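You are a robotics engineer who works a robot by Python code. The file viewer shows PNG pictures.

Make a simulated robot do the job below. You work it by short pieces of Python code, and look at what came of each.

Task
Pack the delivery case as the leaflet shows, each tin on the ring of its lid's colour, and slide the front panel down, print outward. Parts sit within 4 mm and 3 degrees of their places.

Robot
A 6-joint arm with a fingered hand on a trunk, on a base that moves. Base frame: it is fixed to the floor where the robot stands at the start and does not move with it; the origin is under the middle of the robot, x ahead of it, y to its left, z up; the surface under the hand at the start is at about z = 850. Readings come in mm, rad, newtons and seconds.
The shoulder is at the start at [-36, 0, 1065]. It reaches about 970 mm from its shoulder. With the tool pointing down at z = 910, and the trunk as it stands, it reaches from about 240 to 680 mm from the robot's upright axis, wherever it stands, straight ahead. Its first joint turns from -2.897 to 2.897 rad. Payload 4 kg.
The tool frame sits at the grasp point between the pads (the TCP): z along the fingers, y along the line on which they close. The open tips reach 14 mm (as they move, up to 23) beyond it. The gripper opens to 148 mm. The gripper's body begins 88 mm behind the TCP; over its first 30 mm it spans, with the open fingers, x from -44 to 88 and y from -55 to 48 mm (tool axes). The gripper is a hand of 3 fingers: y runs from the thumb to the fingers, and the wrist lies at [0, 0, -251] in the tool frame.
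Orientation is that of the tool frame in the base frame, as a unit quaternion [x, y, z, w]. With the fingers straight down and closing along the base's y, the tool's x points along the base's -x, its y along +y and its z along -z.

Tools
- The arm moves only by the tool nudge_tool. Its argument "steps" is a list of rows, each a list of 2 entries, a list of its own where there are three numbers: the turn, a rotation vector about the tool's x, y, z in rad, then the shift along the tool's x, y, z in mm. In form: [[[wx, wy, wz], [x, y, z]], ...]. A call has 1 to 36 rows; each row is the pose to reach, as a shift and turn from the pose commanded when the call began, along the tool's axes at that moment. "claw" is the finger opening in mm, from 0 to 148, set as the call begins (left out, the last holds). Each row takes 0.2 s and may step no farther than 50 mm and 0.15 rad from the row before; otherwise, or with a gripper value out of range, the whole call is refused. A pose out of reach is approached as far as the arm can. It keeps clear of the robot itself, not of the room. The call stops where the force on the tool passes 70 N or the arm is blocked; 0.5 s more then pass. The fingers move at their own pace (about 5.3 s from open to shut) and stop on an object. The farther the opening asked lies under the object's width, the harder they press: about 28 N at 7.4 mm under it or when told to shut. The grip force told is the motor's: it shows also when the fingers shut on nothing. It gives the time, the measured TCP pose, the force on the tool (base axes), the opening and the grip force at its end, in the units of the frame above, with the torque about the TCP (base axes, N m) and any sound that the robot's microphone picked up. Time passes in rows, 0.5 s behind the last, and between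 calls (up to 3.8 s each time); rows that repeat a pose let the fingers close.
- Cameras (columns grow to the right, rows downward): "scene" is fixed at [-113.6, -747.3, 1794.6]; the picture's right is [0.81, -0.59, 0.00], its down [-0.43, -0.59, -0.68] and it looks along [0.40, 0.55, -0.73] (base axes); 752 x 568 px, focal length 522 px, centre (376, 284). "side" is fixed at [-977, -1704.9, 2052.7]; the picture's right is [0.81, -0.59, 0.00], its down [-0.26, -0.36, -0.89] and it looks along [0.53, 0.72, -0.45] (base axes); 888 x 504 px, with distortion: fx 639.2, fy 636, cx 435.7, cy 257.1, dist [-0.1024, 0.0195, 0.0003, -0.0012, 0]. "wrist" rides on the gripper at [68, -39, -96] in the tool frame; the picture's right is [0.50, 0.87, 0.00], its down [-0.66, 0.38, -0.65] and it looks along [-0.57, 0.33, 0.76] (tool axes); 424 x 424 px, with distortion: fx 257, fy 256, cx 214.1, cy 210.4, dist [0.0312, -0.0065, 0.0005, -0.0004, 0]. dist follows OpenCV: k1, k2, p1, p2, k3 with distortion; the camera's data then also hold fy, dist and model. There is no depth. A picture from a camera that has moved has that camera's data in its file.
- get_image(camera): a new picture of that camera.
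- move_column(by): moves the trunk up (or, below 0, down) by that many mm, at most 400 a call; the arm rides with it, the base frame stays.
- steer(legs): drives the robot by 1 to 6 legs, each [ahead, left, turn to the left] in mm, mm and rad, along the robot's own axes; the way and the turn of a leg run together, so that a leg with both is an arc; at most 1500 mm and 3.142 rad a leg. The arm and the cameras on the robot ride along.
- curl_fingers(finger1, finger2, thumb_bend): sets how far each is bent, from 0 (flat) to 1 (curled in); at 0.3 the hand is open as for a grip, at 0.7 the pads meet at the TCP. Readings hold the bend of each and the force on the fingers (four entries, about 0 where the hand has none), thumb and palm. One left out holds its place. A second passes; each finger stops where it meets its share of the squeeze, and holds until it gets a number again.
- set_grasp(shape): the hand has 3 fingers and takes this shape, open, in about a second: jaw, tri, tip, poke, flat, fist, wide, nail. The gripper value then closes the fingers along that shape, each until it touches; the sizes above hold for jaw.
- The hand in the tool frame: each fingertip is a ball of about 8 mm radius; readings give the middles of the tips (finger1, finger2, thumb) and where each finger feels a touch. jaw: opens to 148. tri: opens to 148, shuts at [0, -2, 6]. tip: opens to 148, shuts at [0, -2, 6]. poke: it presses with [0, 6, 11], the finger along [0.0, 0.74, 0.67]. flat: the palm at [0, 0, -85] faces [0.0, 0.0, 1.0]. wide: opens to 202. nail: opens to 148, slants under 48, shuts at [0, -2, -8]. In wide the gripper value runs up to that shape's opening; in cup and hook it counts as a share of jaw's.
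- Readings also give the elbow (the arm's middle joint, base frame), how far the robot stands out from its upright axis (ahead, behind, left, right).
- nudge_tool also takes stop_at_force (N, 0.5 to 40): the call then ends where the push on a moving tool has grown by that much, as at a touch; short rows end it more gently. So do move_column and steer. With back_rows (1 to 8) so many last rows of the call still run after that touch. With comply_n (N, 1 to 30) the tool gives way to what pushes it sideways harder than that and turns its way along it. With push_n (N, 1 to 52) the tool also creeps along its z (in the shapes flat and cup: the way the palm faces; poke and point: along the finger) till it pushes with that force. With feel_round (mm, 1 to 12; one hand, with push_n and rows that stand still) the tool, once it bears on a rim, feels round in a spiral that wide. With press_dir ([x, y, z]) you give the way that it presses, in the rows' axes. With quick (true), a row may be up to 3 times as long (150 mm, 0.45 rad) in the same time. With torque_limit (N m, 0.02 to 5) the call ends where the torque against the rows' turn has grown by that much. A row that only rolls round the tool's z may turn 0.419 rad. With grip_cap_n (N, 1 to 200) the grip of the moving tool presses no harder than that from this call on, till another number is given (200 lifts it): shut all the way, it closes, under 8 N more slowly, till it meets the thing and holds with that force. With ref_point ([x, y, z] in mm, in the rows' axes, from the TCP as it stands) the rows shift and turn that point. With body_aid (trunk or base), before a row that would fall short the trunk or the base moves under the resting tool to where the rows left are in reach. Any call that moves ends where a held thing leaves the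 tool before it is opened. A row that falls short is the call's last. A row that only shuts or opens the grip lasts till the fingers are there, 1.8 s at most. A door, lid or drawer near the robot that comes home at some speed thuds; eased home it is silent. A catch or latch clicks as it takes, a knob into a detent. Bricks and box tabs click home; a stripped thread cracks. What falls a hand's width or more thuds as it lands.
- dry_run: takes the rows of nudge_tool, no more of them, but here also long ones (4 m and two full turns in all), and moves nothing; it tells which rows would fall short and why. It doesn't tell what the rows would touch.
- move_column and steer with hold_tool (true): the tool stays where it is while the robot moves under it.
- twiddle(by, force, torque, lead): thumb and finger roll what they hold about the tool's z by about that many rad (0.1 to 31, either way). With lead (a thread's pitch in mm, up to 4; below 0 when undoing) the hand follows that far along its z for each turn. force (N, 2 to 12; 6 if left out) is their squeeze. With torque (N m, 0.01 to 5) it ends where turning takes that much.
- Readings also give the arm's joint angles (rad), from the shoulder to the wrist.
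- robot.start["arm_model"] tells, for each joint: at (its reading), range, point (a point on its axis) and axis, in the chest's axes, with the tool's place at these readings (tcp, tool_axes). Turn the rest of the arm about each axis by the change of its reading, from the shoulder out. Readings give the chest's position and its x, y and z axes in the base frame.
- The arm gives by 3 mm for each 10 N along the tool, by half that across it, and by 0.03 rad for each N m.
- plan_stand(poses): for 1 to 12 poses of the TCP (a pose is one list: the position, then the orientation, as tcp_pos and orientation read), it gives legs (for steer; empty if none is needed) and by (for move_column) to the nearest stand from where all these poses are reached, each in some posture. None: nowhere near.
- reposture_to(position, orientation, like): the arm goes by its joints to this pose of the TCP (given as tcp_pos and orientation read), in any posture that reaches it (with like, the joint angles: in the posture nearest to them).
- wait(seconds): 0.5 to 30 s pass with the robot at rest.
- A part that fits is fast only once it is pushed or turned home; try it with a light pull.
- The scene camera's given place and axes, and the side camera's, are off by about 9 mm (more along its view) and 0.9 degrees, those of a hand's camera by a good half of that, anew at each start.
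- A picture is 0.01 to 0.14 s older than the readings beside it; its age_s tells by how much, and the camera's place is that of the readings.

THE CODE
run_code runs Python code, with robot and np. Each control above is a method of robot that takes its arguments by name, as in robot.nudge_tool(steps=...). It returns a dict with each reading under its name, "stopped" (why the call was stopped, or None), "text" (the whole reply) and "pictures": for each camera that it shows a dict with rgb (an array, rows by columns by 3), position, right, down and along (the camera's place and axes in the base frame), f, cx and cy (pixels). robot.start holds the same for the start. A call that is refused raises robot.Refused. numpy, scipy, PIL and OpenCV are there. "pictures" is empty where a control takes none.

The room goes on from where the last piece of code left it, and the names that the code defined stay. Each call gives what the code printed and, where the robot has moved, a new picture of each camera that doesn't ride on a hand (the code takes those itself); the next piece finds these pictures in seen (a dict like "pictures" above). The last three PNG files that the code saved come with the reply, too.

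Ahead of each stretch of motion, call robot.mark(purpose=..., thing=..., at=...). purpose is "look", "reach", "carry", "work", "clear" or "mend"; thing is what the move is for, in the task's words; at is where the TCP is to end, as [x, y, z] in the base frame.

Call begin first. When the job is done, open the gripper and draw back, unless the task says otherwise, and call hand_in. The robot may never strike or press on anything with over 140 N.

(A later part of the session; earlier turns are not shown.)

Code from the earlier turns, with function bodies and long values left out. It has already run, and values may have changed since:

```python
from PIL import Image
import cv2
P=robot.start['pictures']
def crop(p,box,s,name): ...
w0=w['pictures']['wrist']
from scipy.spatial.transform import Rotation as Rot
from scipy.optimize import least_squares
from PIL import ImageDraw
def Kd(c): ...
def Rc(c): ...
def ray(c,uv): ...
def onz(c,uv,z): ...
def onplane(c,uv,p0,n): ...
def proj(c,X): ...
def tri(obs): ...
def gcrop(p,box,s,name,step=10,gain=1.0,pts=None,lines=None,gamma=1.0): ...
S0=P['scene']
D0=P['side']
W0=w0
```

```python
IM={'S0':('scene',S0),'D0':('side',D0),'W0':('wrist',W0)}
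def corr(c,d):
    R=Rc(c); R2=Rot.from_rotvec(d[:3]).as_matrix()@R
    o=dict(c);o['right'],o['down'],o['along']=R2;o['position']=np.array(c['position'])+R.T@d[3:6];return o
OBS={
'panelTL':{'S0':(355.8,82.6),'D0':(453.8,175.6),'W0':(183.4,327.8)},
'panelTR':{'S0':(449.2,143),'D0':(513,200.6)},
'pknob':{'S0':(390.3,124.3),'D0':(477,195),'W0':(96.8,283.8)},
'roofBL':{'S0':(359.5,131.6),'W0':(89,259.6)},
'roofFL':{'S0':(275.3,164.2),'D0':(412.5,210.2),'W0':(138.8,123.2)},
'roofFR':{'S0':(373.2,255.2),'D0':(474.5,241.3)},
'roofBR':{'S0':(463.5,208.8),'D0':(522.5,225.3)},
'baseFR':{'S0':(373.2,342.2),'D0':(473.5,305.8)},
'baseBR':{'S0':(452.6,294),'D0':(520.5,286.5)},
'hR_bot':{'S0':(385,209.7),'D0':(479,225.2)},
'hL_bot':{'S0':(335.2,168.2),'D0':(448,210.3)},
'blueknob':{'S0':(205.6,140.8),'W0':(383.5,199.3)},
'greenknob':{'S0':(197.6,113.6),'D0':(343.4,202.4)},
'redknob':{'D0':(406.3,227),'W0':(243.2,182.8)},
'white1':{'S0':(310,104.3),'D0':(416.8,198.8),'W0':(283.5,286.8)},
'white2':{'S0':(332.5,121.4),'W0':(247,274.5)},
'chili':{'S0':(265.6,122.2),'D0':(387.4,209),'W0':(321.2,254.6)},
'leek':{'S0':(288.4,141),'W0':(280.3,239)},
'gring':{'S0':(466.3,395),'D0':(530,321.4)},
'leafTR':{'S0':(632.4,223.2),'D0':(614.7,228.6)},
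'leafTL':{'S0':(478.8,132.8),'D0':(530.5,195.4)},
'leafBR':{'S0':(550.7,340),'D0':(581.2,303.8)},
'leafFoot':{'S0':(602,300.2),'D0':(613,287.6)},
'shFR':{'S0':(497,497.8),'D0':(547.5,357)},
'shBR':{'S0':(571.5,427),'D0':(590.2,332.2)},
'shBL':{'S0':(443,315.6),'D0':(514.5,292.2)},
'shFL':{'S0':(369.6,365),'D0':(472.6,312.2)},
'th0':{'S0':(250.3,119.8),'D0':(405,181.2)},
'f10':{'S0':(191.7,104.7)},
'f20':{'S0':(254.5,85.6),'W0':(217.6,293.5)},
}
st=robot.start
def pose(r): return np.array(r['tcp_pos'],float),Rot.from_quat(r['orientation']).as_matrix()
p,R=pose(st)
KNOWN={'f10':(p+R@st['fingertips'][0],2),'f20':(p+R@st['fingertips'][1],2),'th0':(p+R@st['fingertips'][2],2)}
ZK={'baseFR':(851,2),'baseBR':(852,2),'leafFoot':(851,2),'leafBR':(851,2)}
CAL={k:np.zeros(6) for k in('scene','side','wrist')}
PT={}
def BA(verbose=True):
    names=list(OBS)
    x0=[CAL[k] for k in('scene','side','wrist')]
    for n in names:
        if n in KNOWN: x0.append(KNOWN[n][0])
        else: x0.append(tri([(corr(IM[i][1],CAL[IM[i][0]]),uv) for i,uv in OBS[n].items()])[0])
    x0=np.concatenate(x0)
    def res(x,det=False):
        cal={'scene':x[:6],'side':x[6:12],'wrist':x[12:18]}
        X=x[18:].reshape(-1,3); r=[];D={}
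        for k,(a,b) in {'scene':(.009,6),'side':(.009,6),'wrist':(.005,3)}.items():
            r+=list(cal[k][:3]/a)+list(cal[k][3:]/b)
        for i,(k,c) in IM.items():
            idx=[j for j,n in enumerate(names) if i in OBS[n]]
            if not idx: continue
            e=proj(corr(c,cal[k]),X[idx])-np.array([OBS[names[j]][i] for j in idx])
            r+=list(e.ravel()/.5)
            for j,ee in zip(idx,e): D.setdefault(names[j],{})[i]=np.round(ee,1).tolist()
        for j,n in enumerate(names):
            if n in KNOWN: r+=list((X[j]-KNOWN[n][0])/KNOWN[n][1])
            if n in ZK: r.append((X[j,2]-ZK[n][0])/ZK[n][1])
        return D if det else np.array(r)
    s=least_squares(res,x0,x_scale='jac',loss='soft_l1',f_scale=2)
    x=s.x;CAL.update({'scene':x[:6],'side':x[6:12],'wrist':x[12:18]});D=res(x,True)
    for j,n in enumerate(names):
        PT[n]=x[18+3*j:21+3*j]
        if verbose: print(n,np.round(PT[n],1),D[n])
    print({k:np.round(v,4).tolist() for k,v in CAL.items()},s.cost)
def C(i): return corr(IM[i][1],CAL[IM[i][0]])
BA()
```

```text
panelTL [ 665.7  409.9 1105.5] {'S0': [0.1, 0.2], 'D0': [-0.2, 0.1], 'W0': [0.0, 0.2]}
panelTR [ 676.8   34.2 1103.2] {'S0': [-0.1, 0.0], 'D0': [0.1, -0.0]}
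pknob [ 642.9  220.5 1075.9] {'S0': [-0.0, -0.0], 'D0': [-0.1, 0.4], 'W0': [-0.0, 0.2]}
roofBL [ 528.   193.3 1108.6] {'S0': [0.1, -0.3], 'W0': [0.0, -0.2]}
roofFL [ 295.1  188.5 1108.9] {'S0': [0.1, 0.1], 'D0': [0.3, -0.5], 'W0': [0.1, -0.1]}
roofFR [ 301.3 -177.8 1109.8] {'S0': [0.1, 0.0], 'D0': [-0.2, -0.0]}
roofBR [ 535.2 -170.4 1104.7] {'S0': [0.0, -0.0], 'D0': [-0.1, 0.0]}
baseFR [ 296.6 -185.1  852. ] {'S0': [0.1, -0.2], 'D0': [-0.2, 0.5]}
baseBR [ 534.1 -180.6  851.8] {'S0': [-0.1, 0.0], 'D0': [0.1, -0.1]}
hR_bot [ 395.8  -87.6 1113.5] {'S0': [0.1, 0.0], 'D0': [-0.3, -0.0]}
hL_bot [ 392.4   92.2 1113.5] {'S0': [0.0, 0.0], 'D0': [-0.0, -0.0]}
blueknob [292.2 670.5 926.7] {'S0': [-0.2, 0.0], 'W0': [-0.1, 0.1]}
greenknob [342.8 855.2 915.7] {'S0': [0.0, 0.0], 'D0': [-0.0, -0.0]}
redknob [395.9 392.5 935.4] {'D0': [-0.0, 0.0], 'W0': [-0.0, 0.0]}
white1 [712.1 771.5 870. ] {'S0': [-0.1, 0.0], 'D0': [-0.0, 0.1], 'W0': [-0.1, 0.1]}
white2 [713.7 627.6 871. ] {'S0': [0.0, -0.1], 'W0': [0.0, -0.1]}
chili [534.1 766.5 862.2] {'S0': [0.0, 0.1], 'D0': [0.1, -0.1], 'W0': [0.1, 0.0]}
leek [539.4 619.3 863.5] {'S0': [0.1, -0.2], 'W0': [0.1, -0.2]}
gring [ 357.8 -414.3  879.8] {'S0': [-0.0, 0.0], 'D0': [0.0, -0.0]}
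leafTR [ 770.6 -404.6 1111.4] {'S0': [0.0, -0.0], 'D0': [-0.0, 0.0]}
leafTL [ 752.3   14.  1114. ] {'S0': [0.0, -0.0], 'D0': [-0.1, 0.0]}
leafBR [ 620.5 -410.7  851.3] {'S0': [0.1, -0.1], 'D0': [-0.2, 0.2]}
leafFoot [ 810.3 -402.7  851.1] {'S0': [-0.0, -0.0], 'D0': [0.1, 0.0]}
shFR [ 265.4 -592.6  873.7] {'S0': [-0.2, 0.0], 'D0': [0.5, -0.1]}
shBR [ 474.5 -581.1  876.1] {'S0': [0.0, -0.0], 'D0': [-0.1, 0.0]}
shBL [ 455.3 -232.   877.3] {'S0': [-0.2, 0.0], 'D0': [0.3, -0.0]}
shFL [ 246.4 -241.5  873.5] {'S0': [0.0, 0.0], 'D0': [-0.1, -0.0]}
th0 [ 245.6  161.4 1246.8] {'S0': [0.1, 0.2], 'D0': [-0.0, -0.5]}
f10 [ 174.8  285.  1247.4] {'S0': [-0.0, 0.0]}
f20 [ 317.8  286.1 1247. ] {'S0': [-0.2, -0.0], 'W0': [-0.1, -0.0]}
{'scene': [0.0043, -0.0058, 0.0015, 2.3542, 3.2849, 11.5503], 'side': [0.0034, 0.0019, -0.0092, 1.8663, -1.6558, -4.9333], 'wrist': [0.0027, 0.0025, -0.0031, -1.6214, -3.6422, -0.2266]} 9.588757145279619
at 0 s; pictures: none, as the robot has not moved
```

```python
from scipy.ndimage import map_coordinates, gaussian_filter
def circ(c,r,n=90):
    t=np.linspace(0,2*np.pi,n); return np.stack([c[0]+r*np.cos(t),c[1]+r*np.sin(t),np.full(n,c[2])],1)
def score(a,col):
    a=a.astype(float);R_,G,B=a[...,0],a[...,1],a[...,2];s=a.sum(-1)+30
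    return {'r':(R_-(G+B)/2)/s,'g':(G-(R_+B)/2)/s,'b':(B-(R_+G)/2)/s}[col]
def ringpts(i,col,c0,r0,thr=.06,w=12):
    c=C(i);sc=score(c['rgb'],col);out=[]
    for t in np.linspace(0,2*np.pi,120,endpoint=False):
        rr=np.linspace(r0-w,r0+w,61);X=np.stack([c0[0]+rr*np.cos(t),c0[1]+rr*np.sin(t),np.full(61,c0[2])],1)
        uv=proj(c,X)
        if uv.min()<1 or (uv[:,0]>sc.shape[1]-2).any() or (uv[:,1]>sc.shape[0]-2).any(): continue
        v=map_coordinates(sc,[uv[:,1],uv[:,0]],order=1)
        b=max(v[0],v[-1])
        if v.max()-b<thr: continue
        ww=np.clip(v-(b+v.max())/2,0,None); out.append((uv*ww[:,None]).sum(0)/ww.sum())
    return np.array(out)
def edgepts(i,col,c0,r0,thr=.1,w=14):
    c=C(i);sc=score(c['rgb'],col);out=[]
    for t in np.linspace(0,2*np.pi,120,endpoint=False):
        rr=np.linspace(r0-w,r0+w,81);X=np.stack([c0[0]+rr*np.cos(t),c0[1]+rr*np.sin(t),np.full(81,c0[2])],1)
        uv=proj(c,X)
        if uv.min()<1 or (uv[:,0]>sc.shape[1]-2).any() or (uv[:,1]>sc.shape[0]-2).any(): continue
        v=map_coordinates(sc,[uv[:,1],uv[:,0]],order=1)
        if v[0]-v[-1]<thr or v[-1]>.04: continue
        h=(np.median(v[:20])+v[-1])/2;k=np.where(v>h)[0][-1];out.append(uv[k])
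    return np.array(out)
def fitcirc(obs,c0,r0,z=None):
    def res(x):
        zz=x[3] if z is None else z;r=[]
        for i,U in obs.items():
            c=C(i);Q=np.array([onz(c,u,zz) for u in U]);r+=list(np.hypot(Q[:,0]-x[0],Q[:,1]-x[1])-x[2])
        return np.array(r)
    s=least_squares(res,[c0[0],c0[1],r0]+([c0[2]] if z is None else []),loss='soft_l1',f_scale=.7)
    return np.round(s.x,1),round(float(np.std(s.fun)),2),len(s.fun)
o={i:ringpts(i,'r',(408,95,853),65) for i in('S0','W0')}
print('red ring',fitcirc(o,(408,95,853),65),[fitcirc({i:o[i]},(408,95,853),65,853) for i in o])
print([onz(C('W0'),u,853) for u in [(0,13),(12,31),(18,52),(17.5,60)]],[onz(C('S0'),u,853) for u in [(369,282),(365,291),(369,301)]])
o={i:ringpts(i,'g',(358,-414,878),55,thr=.03) for i in('S0','D0')}
print('green ring',fitcirc(o,(358,-414,878),55))
o={i:edgepts(i,'r',(396,392,910),66) for i in('S0','W0','D0')}
print('red lid',fitcirc(o,(396,392,910),66),fitcirc({'W0':o['W0']},(396,392,910),66,908))
o={i:edgepts(i,'b',(292,670,900),52) for i in('S0','W0')}
print('blue lid',fitcirc(o,(292,670,900),52))
o={i:edgepts(i,'g',(343,855,890),56) for i in('S0','W0','D0')}
print('green lid',fitcirc({k:v for k,v in o.items() if len(v)},(343,855,890),56))
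n=np.array([-0.02,1,0])
for u in [(286,213.5),(296,205.5),(312,200),(297,198.5),(308,199)]: print('rail S',onplane(C('S0'),u,[297,181,0],n))
for u in [(414,242),(421,238),(447,229.8),(422.5,233.5),(430,233.5)]: print('rail D',onplane(C('D0'),u,[297,181,0],n))
for u in [(350,352),(501,519),(180,166),(260,254)]: print('edge',onz(C('S0'),u,850))
```

```text
red ring (array([407.4,  84.2,  73. , 857.1]), 0.26, 90) [(array([409.6,  87.6,  73.7]), 0.21, 48), (array([409.6,  83.5,  73.5]), 0.08, 42)]
[array([365.354, -59.539, 853.   ]), array([381.36 , -43.295, 853.   ]), array([408.222, -33.792, 853.   ]), array([421.454, -33.856, 853.   ])] [array([393.749, -32.281, 853.   ]), array([368.728, -50.808, 853.   ]), array([358.042, -82.375, 853.   ])]
green ring (array([ 359.6, -412.8,   57.6,  877.9]), 0.21, 152)
red lid (array([395.6, 392.1,  70.8, 907.3]), 1.75, 194) (array([394.7, 392. ,  71. ]), 0.78, 120)
blue lid (array([291. , 666.7,  53.4, 898.8]), 1.81, 168)
green lid (array([338.1, 843.5,  55. , 893.3]), 2.23, 179)
rail S [298.834 181.037 970.737]
rail S [328.367 181.627 981.221]
rail S [373.926 182.539 976.732]
rail S [ 333.53   181.731 1000.143]
rail S [363.13  182.323 984.858]
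rail D [291.575 180.891 974.02 ]
rail D [325.951 181.579 981.466]
rail D [457.323 184.206 980.197]
rail D [333.734 181.735 998.961]
rail D [370.718 182.474 988.35 ]
edge [ 240.501 -175.93   850.   ]
edge [ 255.218 -618.829  850.   ]
edge [206.65 709.08 850.  ]
edge [224.693 214.498 850.   ]
at 0 s; pictures: none, as the robot has not moved
```

```python
AM=robot.start['arm_model'];q0=np.array(AM['at']);RNG=np.array(AM['range'])
def fk(q,ch,allp=False):
    cp,cR=ch; R=np.eye(3);t=np.zeros(3);pts=[]
    for i in range(7):
        a=np.array(AM['axis'][i]);p=np.array(AM['point'][i]);pts.append(cp+cR@(R@p+t))
        if not a.any(): continue
        Ri=Rot.from_rotvec(a/np.linalg.norm(a)*(q[i]-q0[i])).as_matrix()
        t=R@(p-Ri@p)+t;R=R@Ri
    P_=cp+cR@(R@AM['tcp']+t);RR=cR@R@np.array(AM['tool_axes']).T
    return (P_,RR,np.array(pts)) if allp else (P_,RR)
def chest(r): return np.array(r['chest position'],float),np.array(r['chest axes'],float).T
print(fk(np.array(st['joint angles']),chest(st),True))
JI=[0,1,3,4,5,6]
def ik(p,R,ch,qs):
    def res(x):
        q=np.zeros(7);q[JI]=x;a,b=fk(q,ch)
        return np.r_[a-p,300*Rot.from_matrix(b@R.T).as_rotvec()]
    s=least_squares(res,np.clip(np.array(qs,float)[JI],RNG[JI,0]+1e-3,RNG[JI,1]-1e-3),bounds=(RNG[JI,0],RNG[JI,1]))
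    q=np.zeros(7);q[JI]=s.x;return q,round(float(np.linalg.norm(s.fun)),1)
RH=np.array([[0,-1,0],[0,0,-1],[1,0,0]],float).T
def ori(yaw=0,pitch=0,roll=0):
    return Rot.from_euler('ZYX',[yaw,pitch,roll],degrees=True).as_matrix()@RH
def ypr(R): return Rot.from_matrix(R@RH.T).as_euler('ZYX',degrees=True)
def chat(x,y,dz=0):
    c=chest(st);return c[0]+[x,y,dz],c[1]
for b in [(-340,300),(-370,250)]:
  print(b)
  for n,p_,o in [('pre',(270,392,940),(0,8)),('red',(390,392,925),(0,8)),('out',(200,392,945),(0,8)),('out',(195,250,945),(0,8)),('out',(200,84,945),(0,8)),('in',(402,84,930),(0,8)),('preb',(190,640,920),(15,8)),('blue',(284,668,915),(15,8)),('bout',(220,-20,930),(-20,8)),('bin',(405,-87,920),(-20,8)),('green',(335,845,905),(25,0)),('gout',(220,5,1045),(0,0)),('gin',(405,5,1040),(0,0))]:
    print(n,*ik(np.array(p_),ori(*o),chat(*b),[0,.6,0,2,0,-1,-1.5]))
```

```text
(array([ 245.655,  242.892, 1253.685]), array([[-1., -0.,  0.],
       [-0.,  1.,  0.],
       [-0., -0., -1.]]), array([[ -63.99 ,   -0.8  ,  900.53 ],
       [ -35.147,   -0.8  , 1065.534],
       [ -26.019,  -13.18 , 1176.834],
       [  19.726,  -12.921, 1437.662],
       [  93.221,   65.072, 1484.494],
       [ 245.611,  242.813, 1504.345],
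       [ 245.65 ,  242.807, 1434.289]]))
(-340, 300)
pre [-0.133  0.613  0.     2.142  0.039 -1.215 -3.002] 57.2
red [-0.088  0.784  0.     1.695 -0.047 -0.929 -3.002] 53.2
out [-0.205  0.575  0.     2.367  0.152 -1.421 -3.002] 55.6
out [ 0.189  0.52   0.     2.374 -0.231 -1.347 -3.002] 29.2
out [ 0.568  0.614  0.     2.182 -0.59  -1.314 -2.952] 0.0
in [ 0.38   0.87   0.     1.496 -0.495 -0.895 -2.803] 0.0
preb [-0.583  0.736  0.     2.108  0.214 -1.324 -3.002] 85.9
blue [-0.479  0.811  0.     1.757  0.033 -1.012 -3.002] 87.7
bout [ 0.56   0.69   0.     2.039 -0.231 -1.191 -2.991] 0.0
bin [ 0.495  1.011  0.     1.219 -0.234 -0.696 -2.898] 0.0
green [-0.595  1.201  0.     0.969 -0.12  -0.725 -3.002] 86.7
gout [ 0.709  0.537  0.     2.001 -0.732 -1.285 -2.747] 0.0
gin [ 0.51   0.807  0.     1.369 -0.651 -0.916 -2.611] 0.0
(-370, 250)
pre [-0.205  0.658  0.     2.017  0.079 -1.138 -3.002] 69.6
red [-0.147  0.846  0.     1.541 -0.025 -0.835 -3.002] 65.4
out [-0.283  0.611  0.     2.248  0.2   -1.344 -3.002] 67.9
out [ 0.057  0.541  0.     2.3   -0.114 -1.293 -3.002] 37.3
out [ 0.424  0.603  0.     2.176 -0.444 -1.275 -2.989] 0.0
in [ 0.283  0.887  0.     1.442 -0.387 -0.831 -2.864] 0.0
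preb [-0.593  0.776  0.     1.935  0.172 -1.181 -3.002] 97.7
blue [-0.507  0.89   0.     1.546  0.014 -0.872 -3.002] 96.5
bout [ 0.445  0.679  0.     2.028 -0.129 -1.16  -3.002] 10.4
bin [ 0.405  1.016  0.     1.191 -0.099 -0.661 -3.002] 0.6
green [-0.633  1.629  0.     0.035 -0.208 -0.207 -3.002] 75.4
gout [ 0.58   0.515  0.     2.022 -0.608 -1.238 -2.806] 0.0
gin [ 0.414  0.811  0.     1.345 -0.553 -0.854 -2.681] 0.0
at 0 s; pictures: none, as the robot has not moved
```

```python
def chat(x,y,h=0,dz=0):
    c=chest(st);Rz=Rot.from_euler('z',h,degrees=True).as_matrix()
    return Rz@c[0]+[x,y,dz],Rz@c[1]
def back(c,yaw,d,z): return (c[0]-d*np.cos(np.radians(yaw)),c[1]-d*np.sin(np.radians(yaw)),z)
for b in [(-300,400,0),(-300,400,25),(-300,450,0)]:
  print(b)
  for n,p_,o in [('pre',back((395,392),20,120,940),(20,8)),('red',back((395,392),20,8,925),(20,8)),('out',(215,300,945),(15,8)),('out',(195,200,945),(10,8)),('out',(200,84,945),(0,8)),('in',(402,84,930),(0,8)),('preb',back((291,668),45,110,925),(45,8)),('blue',back((291,668),45,8,915),(45,8)),('mid',(220,450,930),(25,8)),('bout',(220,-20,930),(-15,8)),('bin',(405,-87,920),(-15,8)),('green',(335,845,905),(50,0)),('gout',(220,5,1045),(0,0)),('gin',(405,5,1040),(0,0))]:
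    print(n,*ik(np.array(p_),ori(*o),chat(*b),[0,.6,0,2,0,-1,-2.5]))
gcrop(S0,(170,0,290,130),8,'a.png',10,1.3)
gcrop(D0,(280,50,440,200),7,'b.png',10,1.3)
gcrop(D0,(280,260,460,504),5,'c.png',20,1.3)
print('mast',tri([(C('S0'),(113,298)),(C('D0'),(320,284))]),tri([(C('S0'),(67,88)),(C('D0'),(329,162))]))
```

```text
(-300, 400, 0)
pre [ 0.326  0.622  0.     2.129 -0.704 -1.291 -2.952] 0.0
red [ 0.187  0.757  0.     1.793 -0.609 -1.092 -2.876] 0.0
out [ 0.474  0.571  0.     2.308 -0.749 -1.401 -3.002] 2.6
out [ 0.686  0.612  0.     2.236 -0.873 -1.411 -2.948] 0.0
out [ 0.814  0.675  0.     2.067 -0.845 -1.332 -2.846] 0.0
in [ 0.563  0.905  0.     1.447 -0.712 -0.956 -2.659] 0.0
preb [-0.028  0.614  0.     2.203 -0.801 -1.308 -3.002] 13.3
blue [-0.189  0.727  0.     1.949 -0.645 -1.172 -2.991] 0.0
mid [ 0.181  0.562  0.     2.32  -0.659 -1.356 -3.002] 22.7
bout [ 0.825  0.769  0.     1.885 -0.615 -1.19  -2.823] 0.0
bin [ 0.689  1.11   0.     1.033 -0.68  -0.724 -2.54 ] 0.0
green [-0.447  1.001  0.     1.444 -0.5   -1.054 -2.96 ] 0.0
gout [ 0.915  0.634  0.     1.835 -0.934 -1.329 -2.609] 0.0
gin [ 0.681  0.879  0.     1.248 -0.845 -0.978 -2.441] 0.0
(-300, 400, 25)
pre [ 0.719  0.65   0.     2.156 -0.654 -1.333 -2.924] 0.0
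red [ 0.586  0.776  0.     1.816 -0.559 -1.126 -2.846] 0.0
out [ 0.862  0.61   0.     2.342 -0.694 -1.455 -2.991] 0.0
out [ 1.085  0.657  0.     2.275 -0.832 -1.456 -2.943] 0.0
out [ 1.222  0.722  0.     2.111 -0.81  -1.373 -2.847] 0.0
in [ 0.972  0.934  0.     1.498 -0.661 -0.994 -2.657] 0.0
preb [ 0.348  0.631  0.     2.226 -0.717 -1.371 -3.002] 5.3
blue [ 0.202  0.727  0.     1.95  -0.593 -1.201 -2.948] 0.0
mid [ 0.549  0.596  0.     2.351 -0.57  -1.426 -3.002] 13.6
bout [ 1.234  0.814  0.     1.933 -0.581 -1.23  -2.818] 0.0
bin [ 1.102  1.132  0.     1.113 -0.616 -0.767 -2.563] 0.0
green [-0.051  0.989  0.     1.428 -0.447 -1.06  -2.921] 0.0
gout [ 1.333  0.677  0.     1.888 -0.903 -1.361 -2.619] 0.0
gin [ 1.099  0.905  0.     1.313 -0.791 -1.013 -2.457] 0.0
(-300, 450, 0)
pre [ 0.435  0.648  0.     2.066 -0.821 -1.293 -2.892] 0.0
red [ 0.282  0.778  0.     1.747 -0.717 -1.105 -2.811] 0.0
out [ 0.588  0.603  0.     2.23  -0.864 -1.395 -2.953] 0.0
out [ 0.779  0.653  0.     2.125 -0.974 -1.392 -2.873] 0.0
out [ 0.887  0.728  0.     1.933 -0.932 -1.306 -2.762] 0.0
in [ 0.632  0.971  0.     1.305 -0.822 -0.937 -2.549] 0.0
preb [ 0.095  0.621  0.     2.208 -0.911 -1.349 -3.002] 7.3
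blue [-0.082  0.717  0.     1.973 -0.751 -1.213 -2.962] 0.0
mid [ 0.308  0.587  0.     2.294 -0.773 -1.383 -3.002] 13.5
bout [ 0.89   0.829  0.     1.74  -0.705 -1.143 -2.738] 0.0
bin [ 0.745  1.238  0.     0.763 -0.87  -0.656 -2.328] 0.0
green [-0.368  0.962  0.     1.535 -0.571 -1.124 -2.942] 0.0
gout [ 0.972  0.713  0.     1.675 -0.999 -1.313 -2.518] 0.0
gin [ 0.74   0.978  0.     1.049 -0.95  -0.956 -2.308] 0.0
mast (array([-124.198,  194.175,  923.015]), [array([2.5, 1.7]), array([-1.2, -1.2])]) (array([ -35.564,  208.016, 1370.207]), [array([2. , 3.1]), array([-0.6, -1.4])])
at 0 s; pictures: a.png, b.png, c.png
```

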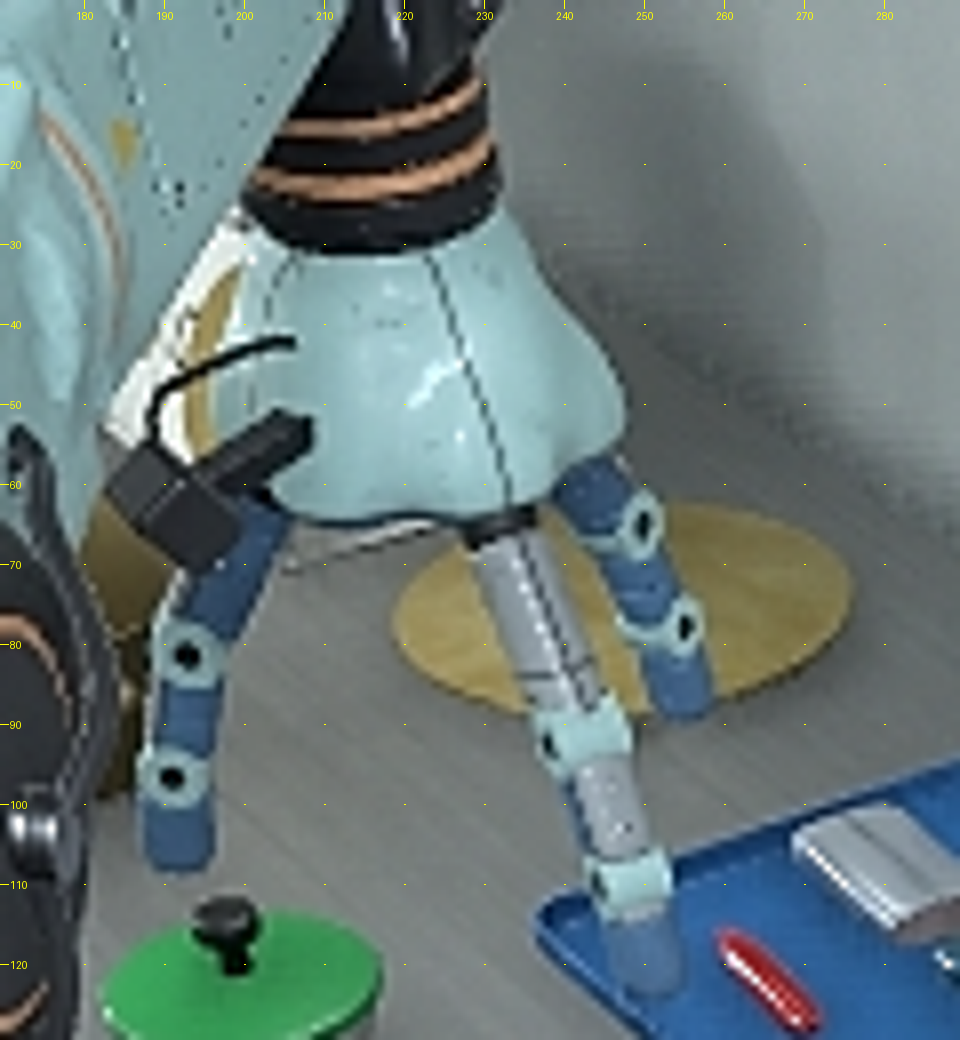

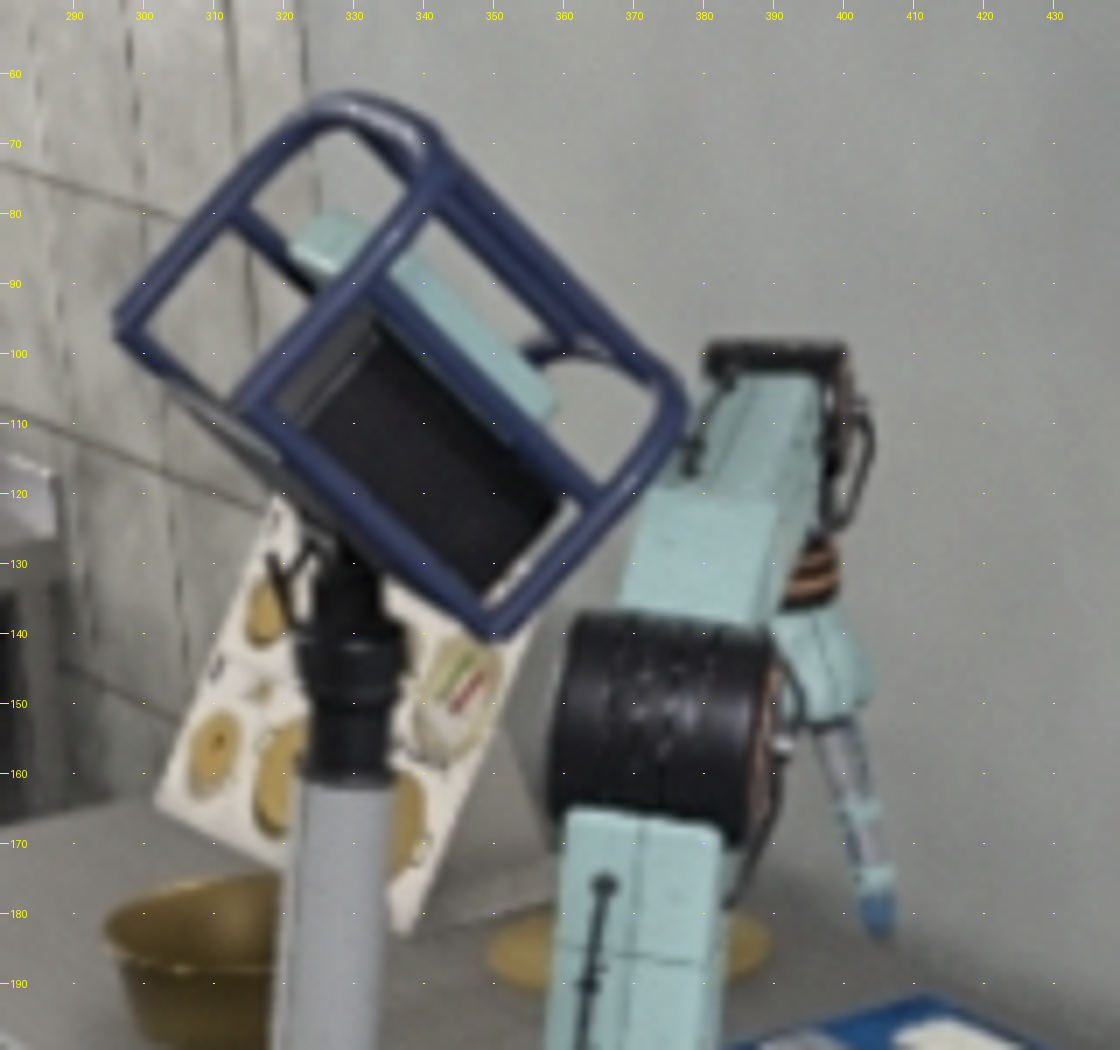

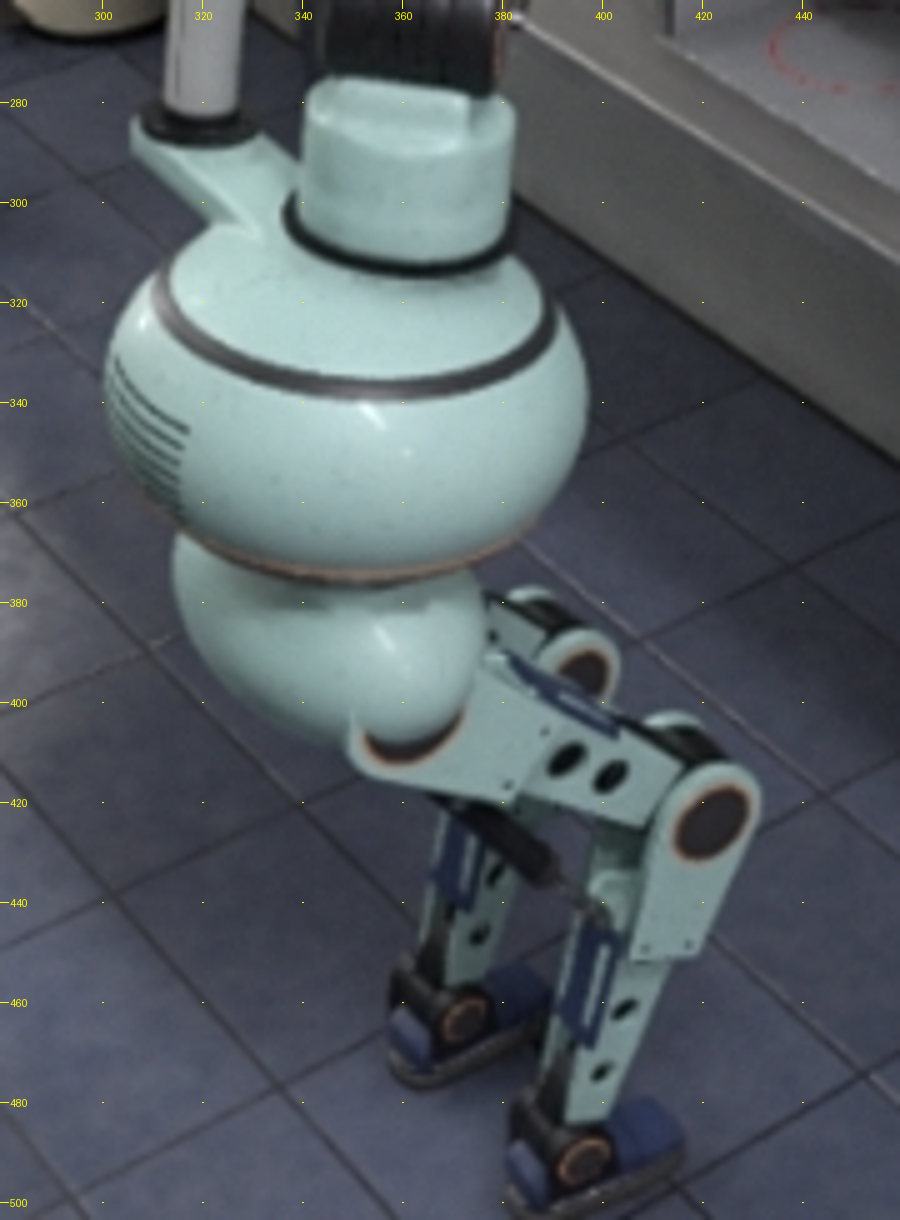

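```python
QF=[0.3,.6,0,2,2.4,1.2,0.2]
for b in [(-310,380,0)]:
  for n,p_,o in [('pre',back((395,392),15,120,935),(15,2)),('red',back((395,392),15,8,925),(15,2)),('out',(215,300,945),(12,2)),('out',(195,200,945),(8,2)),('out',(200,84,945),(3,2)),('in',(402,84,930),(3,2)),('preb',back((291,668),40,110,925),(40,3)),('blue',back((291,668),40,8,912),(40,3)),('mid',(220,450,930),(25,3)),('bout',(220,-20,930),(-15,3)),('bin',(405,-87,920),(-15,3))]:
    print(n,*ik(np.array(p_),ori(*o),chat(*b),QF))
ch=chat(-310,380)
qa=np.array(st['joint angles']);qb=ik(np.array(back((395,392),15,130,940)),ori(15,2),ch,QF)[0]
for s in np.linspace(0,1,11):
    p_,R_,pts=fk(qa+(qb-qa)*s,ch,True);print(np.round(p_),np.round(R_[:,2],2),np.round(pts[5]),np.round(ypr(R_)))
```

```text
pre [0.206 0.689 0.    2.152 2.671 1.434 0.091] 0.0
red [0.107 0.81  0.    1.788 2.745 1.197 0.158] 0.0
out [0.379 0.642 0.    2.317 2.557 1.553 0.065] 0.0
out [0.609 0.671 0.    2.253 2.4   1.547 0.123] 0.0
out [0.783 0.739 0.    2.044 2.31  1.466 0.256] 0.0
in [0.543 0.964 0.    1.408 2.459 1.079 0.45 ] 0.0
preb [-0.151  0.688  0.     2.229  2.591  1.46   0.006] 0.0
blue [-0.263  0.793  0.     1.918  2.683  1.262  0.075] 0.0
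mid [0.099 0.662 0.    2.31  2.607 1.529 0.013] 0.0
bout [0.778 0.804 0.    1.901 2.61  1.306 0.262] 0.0
bin [0.654 1.132 0.    1.051 2.594 0.815 0.488] 0.0
[ -64.  623. 1254.] [ 0.  0. -1.] [ -64.  623. 1504.] [ 1. 90. 91.]
[ -88.  652. 1206.] [-0.28  0.09 -0.96] [ -18.  629. 1445.] [162.  73. -98.]
[-102.  682. 1176.] [-0.51  0.24 -0.83] [  25.  620. 1383.] [154.  56. -93.]
[ -97.  710. 1161.] [-0.64  0.44 -0.63] [  62.  599. 1320.] [145.  39. -86.]
[ -67.  732. 1154.] [-0.63  0.66 -0.41] [  91.  567. 1256.] [134.  24. -77.]
[ -12.  740. 1147.] [-0.48  0.86 -0.19] [ 109.  526. 1195.] [119.  11. -67.]
[  62.  724. 1133.] [-0.21  0.98 -0.01] [ 115.  479. 1136.] [102.   1. -54.]
[ 144.  676. 1105.] [0.13 0.99 0.1 ] [ 110.  429. 1081.] [ 82.  -6. -39.]
[ 216.  596. 1063.] [0.49 0.86 0.13] [  92.  380. 1031.] [ 60.  -7. -24.]
[ 263.  486. 1006.] [0.79 0.61 0.08] [ 64. 334. 987.] [ 37.  -4. -11.]
[269. 358. 940.] [ 0.97  0.26 -0.03] [ 27. 294. 949.] [15.  2. -0.]
at 0 s; pictures: none, as the robot has not moved
```

```python
from scipy.spatial.transform import Slerp
from scipy.interpolate import PchipInterpolator
L=st;LOG=[]
def show(r):
    global L
    L=r;LOG.append({k:v for k,v in r.items() if k!='pictures'});p,R=pose(r)
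    print('t',r['t'],'stop',r['stopped'],'p',p,'ypr',np.round(ypr(R),2),'F',r['wrist_force'],'T',r['wrist_torque'])
    print(' gap',r['finger_gap'],'ff',r['finger_force'],r['shape'],'bend',r['bend'],'forces',r['finger forces'],'tips',r['fingertips'])
    print(' q',r['joint angles'],'base',r['robot x, y, heading'],'chest',r['chest position'])
    ex={k:v for k,v in r.items() if k not in st and k!='pictures'}
    if ex: print(' ',ex)
    return r
def tips(r=None):
    r=r or L;p,R=pose(r);return p+np.array(r['fingertips'])@R.T
def rows(poses):
    p,R=pose(L)
    return [[Rot.from_matrix(R.T@b).as_rotvec().tolist(),(R.T@(np.array(a)-p)).tolist()] for a,b in poses]
def resample(dense,v=40,w=.12,nmin=2):
    Ps=np.array([d[0] for d in dense]);Rs=Rot.from_matrix([d[1] for d in dense])
    ds=np.maximum(np.linalg.norm(np.diff(Ps,axis=0),axis=1)/v,(Rs[:-1].inv()*Rs[1:]).magnitude()/w)+1e-9
    S=np.r_[0,np.cumsum(ds)];n=nmin
    while True:
        k=np.arange(n);sp=np.minimum(1,np.minimum(k+1,n-k)/3.)
        if sp.sum()>=S[-1]: break
        n+=1
    T=np.minimum(np.cumsum(sp)/sp.sum()*S[-1],S[-1]);sl=Slerp(S,Rs)
    return [(np.array([np.interp(t,S,Ps[:,j]) for j in range(3)]),sl(t).as_matrix()) for t in T]
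def path(wps,v=40,w=.12,start=None):
    W=[start or pose(L)]+[(np.array(a,float),b) for a,b in wps]
    Ps=np.array([a for a,b in W]);R0=Rot.from_matrix(W[0][1])
    rv=np.array([(Rot.from_matrix(b)*R0.inv()).as_rotvec() for a,b in W])
    S=np.r_[0,np.cumsum(np.sqrt(np.linalg.norm(np.diff(Ps,axis=0),axis=1)+150*np.linalg.norm(np.diff(rv,axis=0),axis=1)+1e-3))]
    f=PchipInterpolator(S,np.c_[Ps,rv]);D=f(np.linspace(0,S[-1],300))
    return resample([(d[:3],(Rot.from_rotvec(d[3:])*R0).as_matrix()) for d in D],v,w)
def check(poses,verbose=False):
    q=np.array(L['joint angles']);ch=chest(L);Q=[];E=[]
    for a,b in poses:
        q,e=ik(a,b,ch,q);Q.append(q);E.append(e)
        if verbose: print(np.round(a),np.round(ypr(b)),q,e)
    Q=np.array(Q);print('rows',len(poses),'ikerr',max(E),'qmin',Q.min(0),'qmax',Q.max(0));return max(E)
def run(poses,hold=0,**k): return show(robot.nudge_tool(steps=rows(list(poses)+[poses[-1]]*hold),**k))
def go(wps,v=40,w=.12,hold=0,**k):
    ps=path(wps,v,w);assert check(ps)<1.5;return run(ps,hold,**k)
RD={}
def snap(name,cam='wrist'):
    c=robot.get_image(camera=cam)['pictures'][cam];IM[name]=(cam,c);RD[name]=LOG[-1];return c
robot.mark(purpose='reach',thing='red tin',at=[387,390,924])
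show(robot.steer(legs=[[-310,380,0]]))
show(robot.set_grasp(shape='wide'))
```

```text
code10:49: UserWarning: Gimbal lock detected. Setting third angle to zero since it is not possible to uniquely determine all angles.
  show(robot.steer(legs=[[-310,380,0]]))
t 4.2 stop None p [ -66.5  629.7 1253. ] ypr [-89.77  90.     0.  ] F [-0.5, -0.2, 0.4] T [-0.01, 0.03, 0.02]
 gap 147.9 ff 0.2 jaw bend [0.3, 0.3, 0.3] forces [0.0, 0.1, 0.0, 0.0, 0.0, 0.1] tips [[71.6, 41.1, 6.0], [-70.7, 41.1, 6.8], [0.3, -82.9, 6.3]]
 q [-0.88, -0.143, 0.0, 1.518, -0.134, 1.655, -0.709] base [-309.0, 388.3, 0.004] chest [-374.9, 386.6, 1069.8]
code10:50: UserWarning: Gimbal lock detected. Setting third angle to zero since it is not possible to uniquely determine all angles.
  show(robot.set_grasp(shape='wide'))
t 5.2 stop None p [ -66.4  629.7 1253.1] ypr [-89.77  90.     0.  ] F [-0.2, -0.6, -0.1] T [0.0, -0.02, 0.01]
 gap 198.3 ff 0.0 wide bend [0.06, 0.06, 0.0] forces [0.0, 0.0, 0.0, 0.0, 0.1, 0.1] tips [[93.6, 54.3, -12.1], [-93.3, 53.5, -10.8], [0.7, -107.1, -13.1]]
 q [-0.881, -0.143, 0.0, 1.518, -0.134, 1.655, -0.709] base [-309.1, 388.4, 0.004] chest [-374.8, 386.6, 1069.8]
at 5 s; pictures: scene, side
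```

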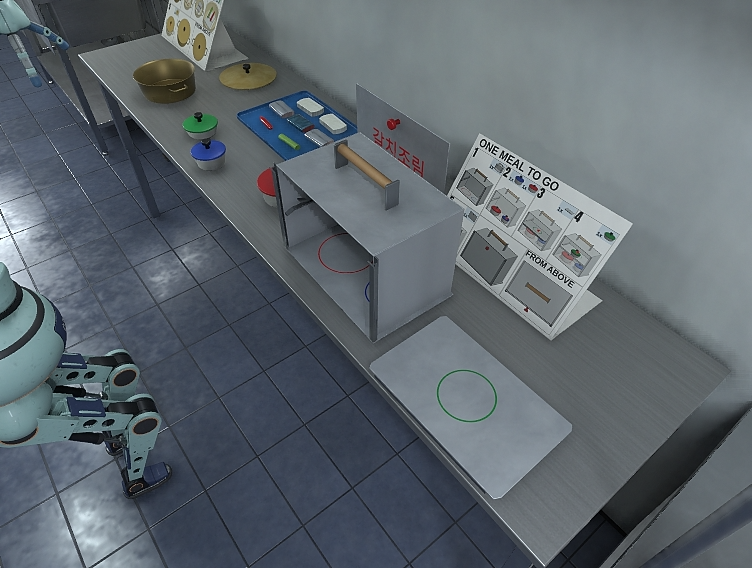

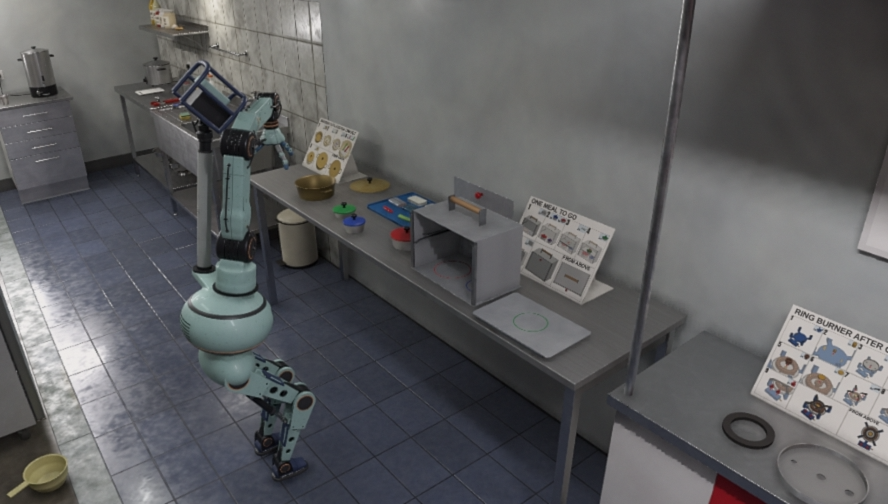

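```python
import warnings;warnings.filterwarnings('ignore')
W1=snap('W1');IM['S1']=('scene',seen['scene']);IM['D1']=('side',seen['side']);T1=tips()
gcrop(W1,(0,0,424,424),3,'a.png',20,1.4)
gcrop(seen['side'],(325,190,425,260),10,'b.png',10,1.5)
ch=chest(L)
qa=np.array(L['joint angles']);pg=np.array(back((395,392),15,125,932));qb=ik(pg,ori(15,2),ch,QF)[0]
def jpath(qa,pg,Rg,qlike,ex=np.ones(7),v=40,w=.125):
    ch=chest(L);qb,e=ik(pg,Rg,ch,qlike);assert e<1
    p0,R0=pose(L);pf,Rf=fk(qa,ch);dr=Rot.from_matrix(R0@Rf.T).as_rotvec();D=[]
    for s in np.linspace(0,1,200):
        a,b=fk(qa+(qb-qa)*s**ex,ch);D.append((a+(1-s)*(p0-pf),Rot.from_rotvec(dr*(1-s)).as_matrix()@b))
    return resample(D,v,w)
ps=jpath(qa,pg,ori(15,2),QF,np.array([1,1,1,1.6,1.15,1,1]))
check(ps,True)
print(robot.dry_run(steps=rows(ps))['text'])
```

```text
[ -65.  633. 1247.] [169.  88. -99.] [-0.861 -0.133  0.     1.523 -0.106  1.652 -0.696] 0.0
[ -65.  639. 1234.] [ 165.   85. -100.] [-0.825 -0.106  0.     1.528 -0.046  1.645 -0.67 ] 0.0
[ -66.  649. 1218.] [ 161.   79. -100.] [-0.776 -0.07   0.     1.537  0.048  1.636 -0.635] 0.0
[ -68.  659. 1204.] [158.  74. -98.] [-0.731 -0.035  0.     1.548  0.142  1.628 -0.603] 0.0
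[ -69.  669. 1192.] [155.  68. -97.] [-0.688 -0.003  0.     1.561  0.235  1.62  -0.572] 0.0
[ -69.  679. 1182.] [153.  63. -95.] [-0.647  0.028  0.     1.575  0.327  1.612 -0.543] 0.0
[ -68.  689. 1174.] [150.  57. -93.] [-0.607  0.058  0.     1.59   0.418  1.605 -0.514] 0.0
[ -66.  698. 1167.] [147.  52. -90.] [-0.569  0.087  0.     1.605  0.508  1.598 -0.487] 0.0
[ -62.  706. 1161.] [144.  47. -88.] [-0.532  0.115  0.     1.621  0.596  1.591 -0.46 ] 0.0
[ -56.  714. 1157.] [141.  42. -86.] [-0.495  0.143  0.     1.638  0.684  1.584 -0.434] 0.0
[ -48.  721. 1153.] [138.  37. -83.] [-0.46   0.17   0.     1.656  0.771  1.578 -0.409] 0.0
[ -38.  727. 1151.] [134.  32. -81.] [-0.425  0.196  0.     1.674  0.858  1.571 -0.384] 0.0
[ -26.  732. 1148.] [131.  28. -78.] [-0.392  0.222  0.     1.692  0.943  1.565 -0.359] 0.0
[ -12.  735. 1146.] [127.  23. -75.] [-0.358  0.247  0.     1.711  1.028  1.559 -0.335] 0.0
[   3.  737. 1144.] [123.  19. -72.] [-0.326  0.272  0.     1.73   1.112  1.553 -0.312] 0.0
[  20.  737. 1141.] [119.  15. -69.] [-0.294  0.296  0.     1.75   1.196  1.547 -0.288] 0.0
[  38.  735. 1138.] [114.  11. -65.] [-0.262  0.32   0.     1.77   1.279  1.541 -0.265] 0.0
[  58.  730. 1135.] [110.   8. -62.] [-0.231  0.344  0.     1.79   1.361  1.535 -0.243] 0.0
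[  79.  724. 1130.] [105.   5. -58.] [-0.2    0.367  0.     1.811  1.444  1.529 -0.22 ] 0.0
[ 100.  715. 1125.] [100.   2. -54.] [-0.169  0.39   0.     1.832  1.525  1.524 -0.198] 0.0
[ 122.  704. 1119.] [ 94.  -0. -50.] [-0.139  0.413  0.     1.853  1.607  1.518 -0.176] 0.0
[ 143.  690. 1111.] [ 89.  -3. -46.] [-0.109  0.436  0.     1.875  1.688  1.512 -0.155] 0.0
[ 164.  674. 1103.] [ 83.  -4. -42.] [-0.079  0.458  0.     1.897  1.769  1.507 -0.133] 0.0
[ 185.  655. 1093.] [ 77.  -6. -38.] [-0.05   0.48   0.     1.919  1.85   1.501 -0.112] 0.0
[ 204.  634. 1082.] [ 71.  -7. -33.] [-0.021  0.502  0.     1.942  1.93   1.496 -0.091] 0.0
[ 222.  610. 1069.] [ 65.  -7. -29.] [ 0.008  0.524  0.     1.964  2.01   1.49  -0.07 ] 0.0
[ 238.  584. 1055.] [ 59.  -7. -25.] [ 0.037  0.546  0.     1.988  2.091  1.485 -0.049] 0.0
[ 252.  556. 1040.] [ 53.  -7. -20.] [ 0.065  0.568  0.     2.011  2.171  1.479 -0.029] 0.0
[ 264.  527. 1024.] [ 46.  -6. -16.] [ 0.094  0.589  0.     2.035  2.251  1.474 -0.008] 0.0
[ 273.  495. 1007.] [ 40.  -5. -13.] [0.122 0.61  0.    2.059 2.33  1.469 0.012] 0.0
[278. 462. 989.] [34. -4. -9.] [0.15  0.632 0.    2.083 2.41  1.463 0.032] 0.0
[280. 429. 971.] [27. -2. -6.] [0.178 0.653 0.    2.108 2.49  1.458 0.052] 0.0
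[279. 394. 951.] [21. -0. -3.] [0.206 0.674 0.    2.133 2.57  1.453 0.072] 0.0
[276. 371. 938.] [17.  1. -1.] [0.224 0.688 0.    2.15  2.622 1.45  0.086] 0.0
[274. 360. 932.] [15.  2. -0.] [0.233 0.694 0.    2.158 2.649 1.448 0.092] 0.0
rows 35 ikerr 0.0 qmin [-0.861 -0.133  0.     1.523 -0.106  1.448 -0.696] qmax [0.233 0.694 0.    2.158 2.649 1.652 0.092]
would fall short: row 27, 28, 29, 30, 31, 32, 33, 34, 35 (row 27: joint 4 at its end (1 is at the shoulder); short by 8.0 mm and 1.187 rad; another posture of the arm reaches the last pose; with body_aid the robot looks for a place from which the rows are in reach)
fingertips at the last pose, as now bent (base frame): [[287.0, 266.0, 878.0], [238.0, 447.0, 878.0], [266.0, 357.0, 1040.0]]
at 5 s; pictures: scene, side, a.png, b.png
```

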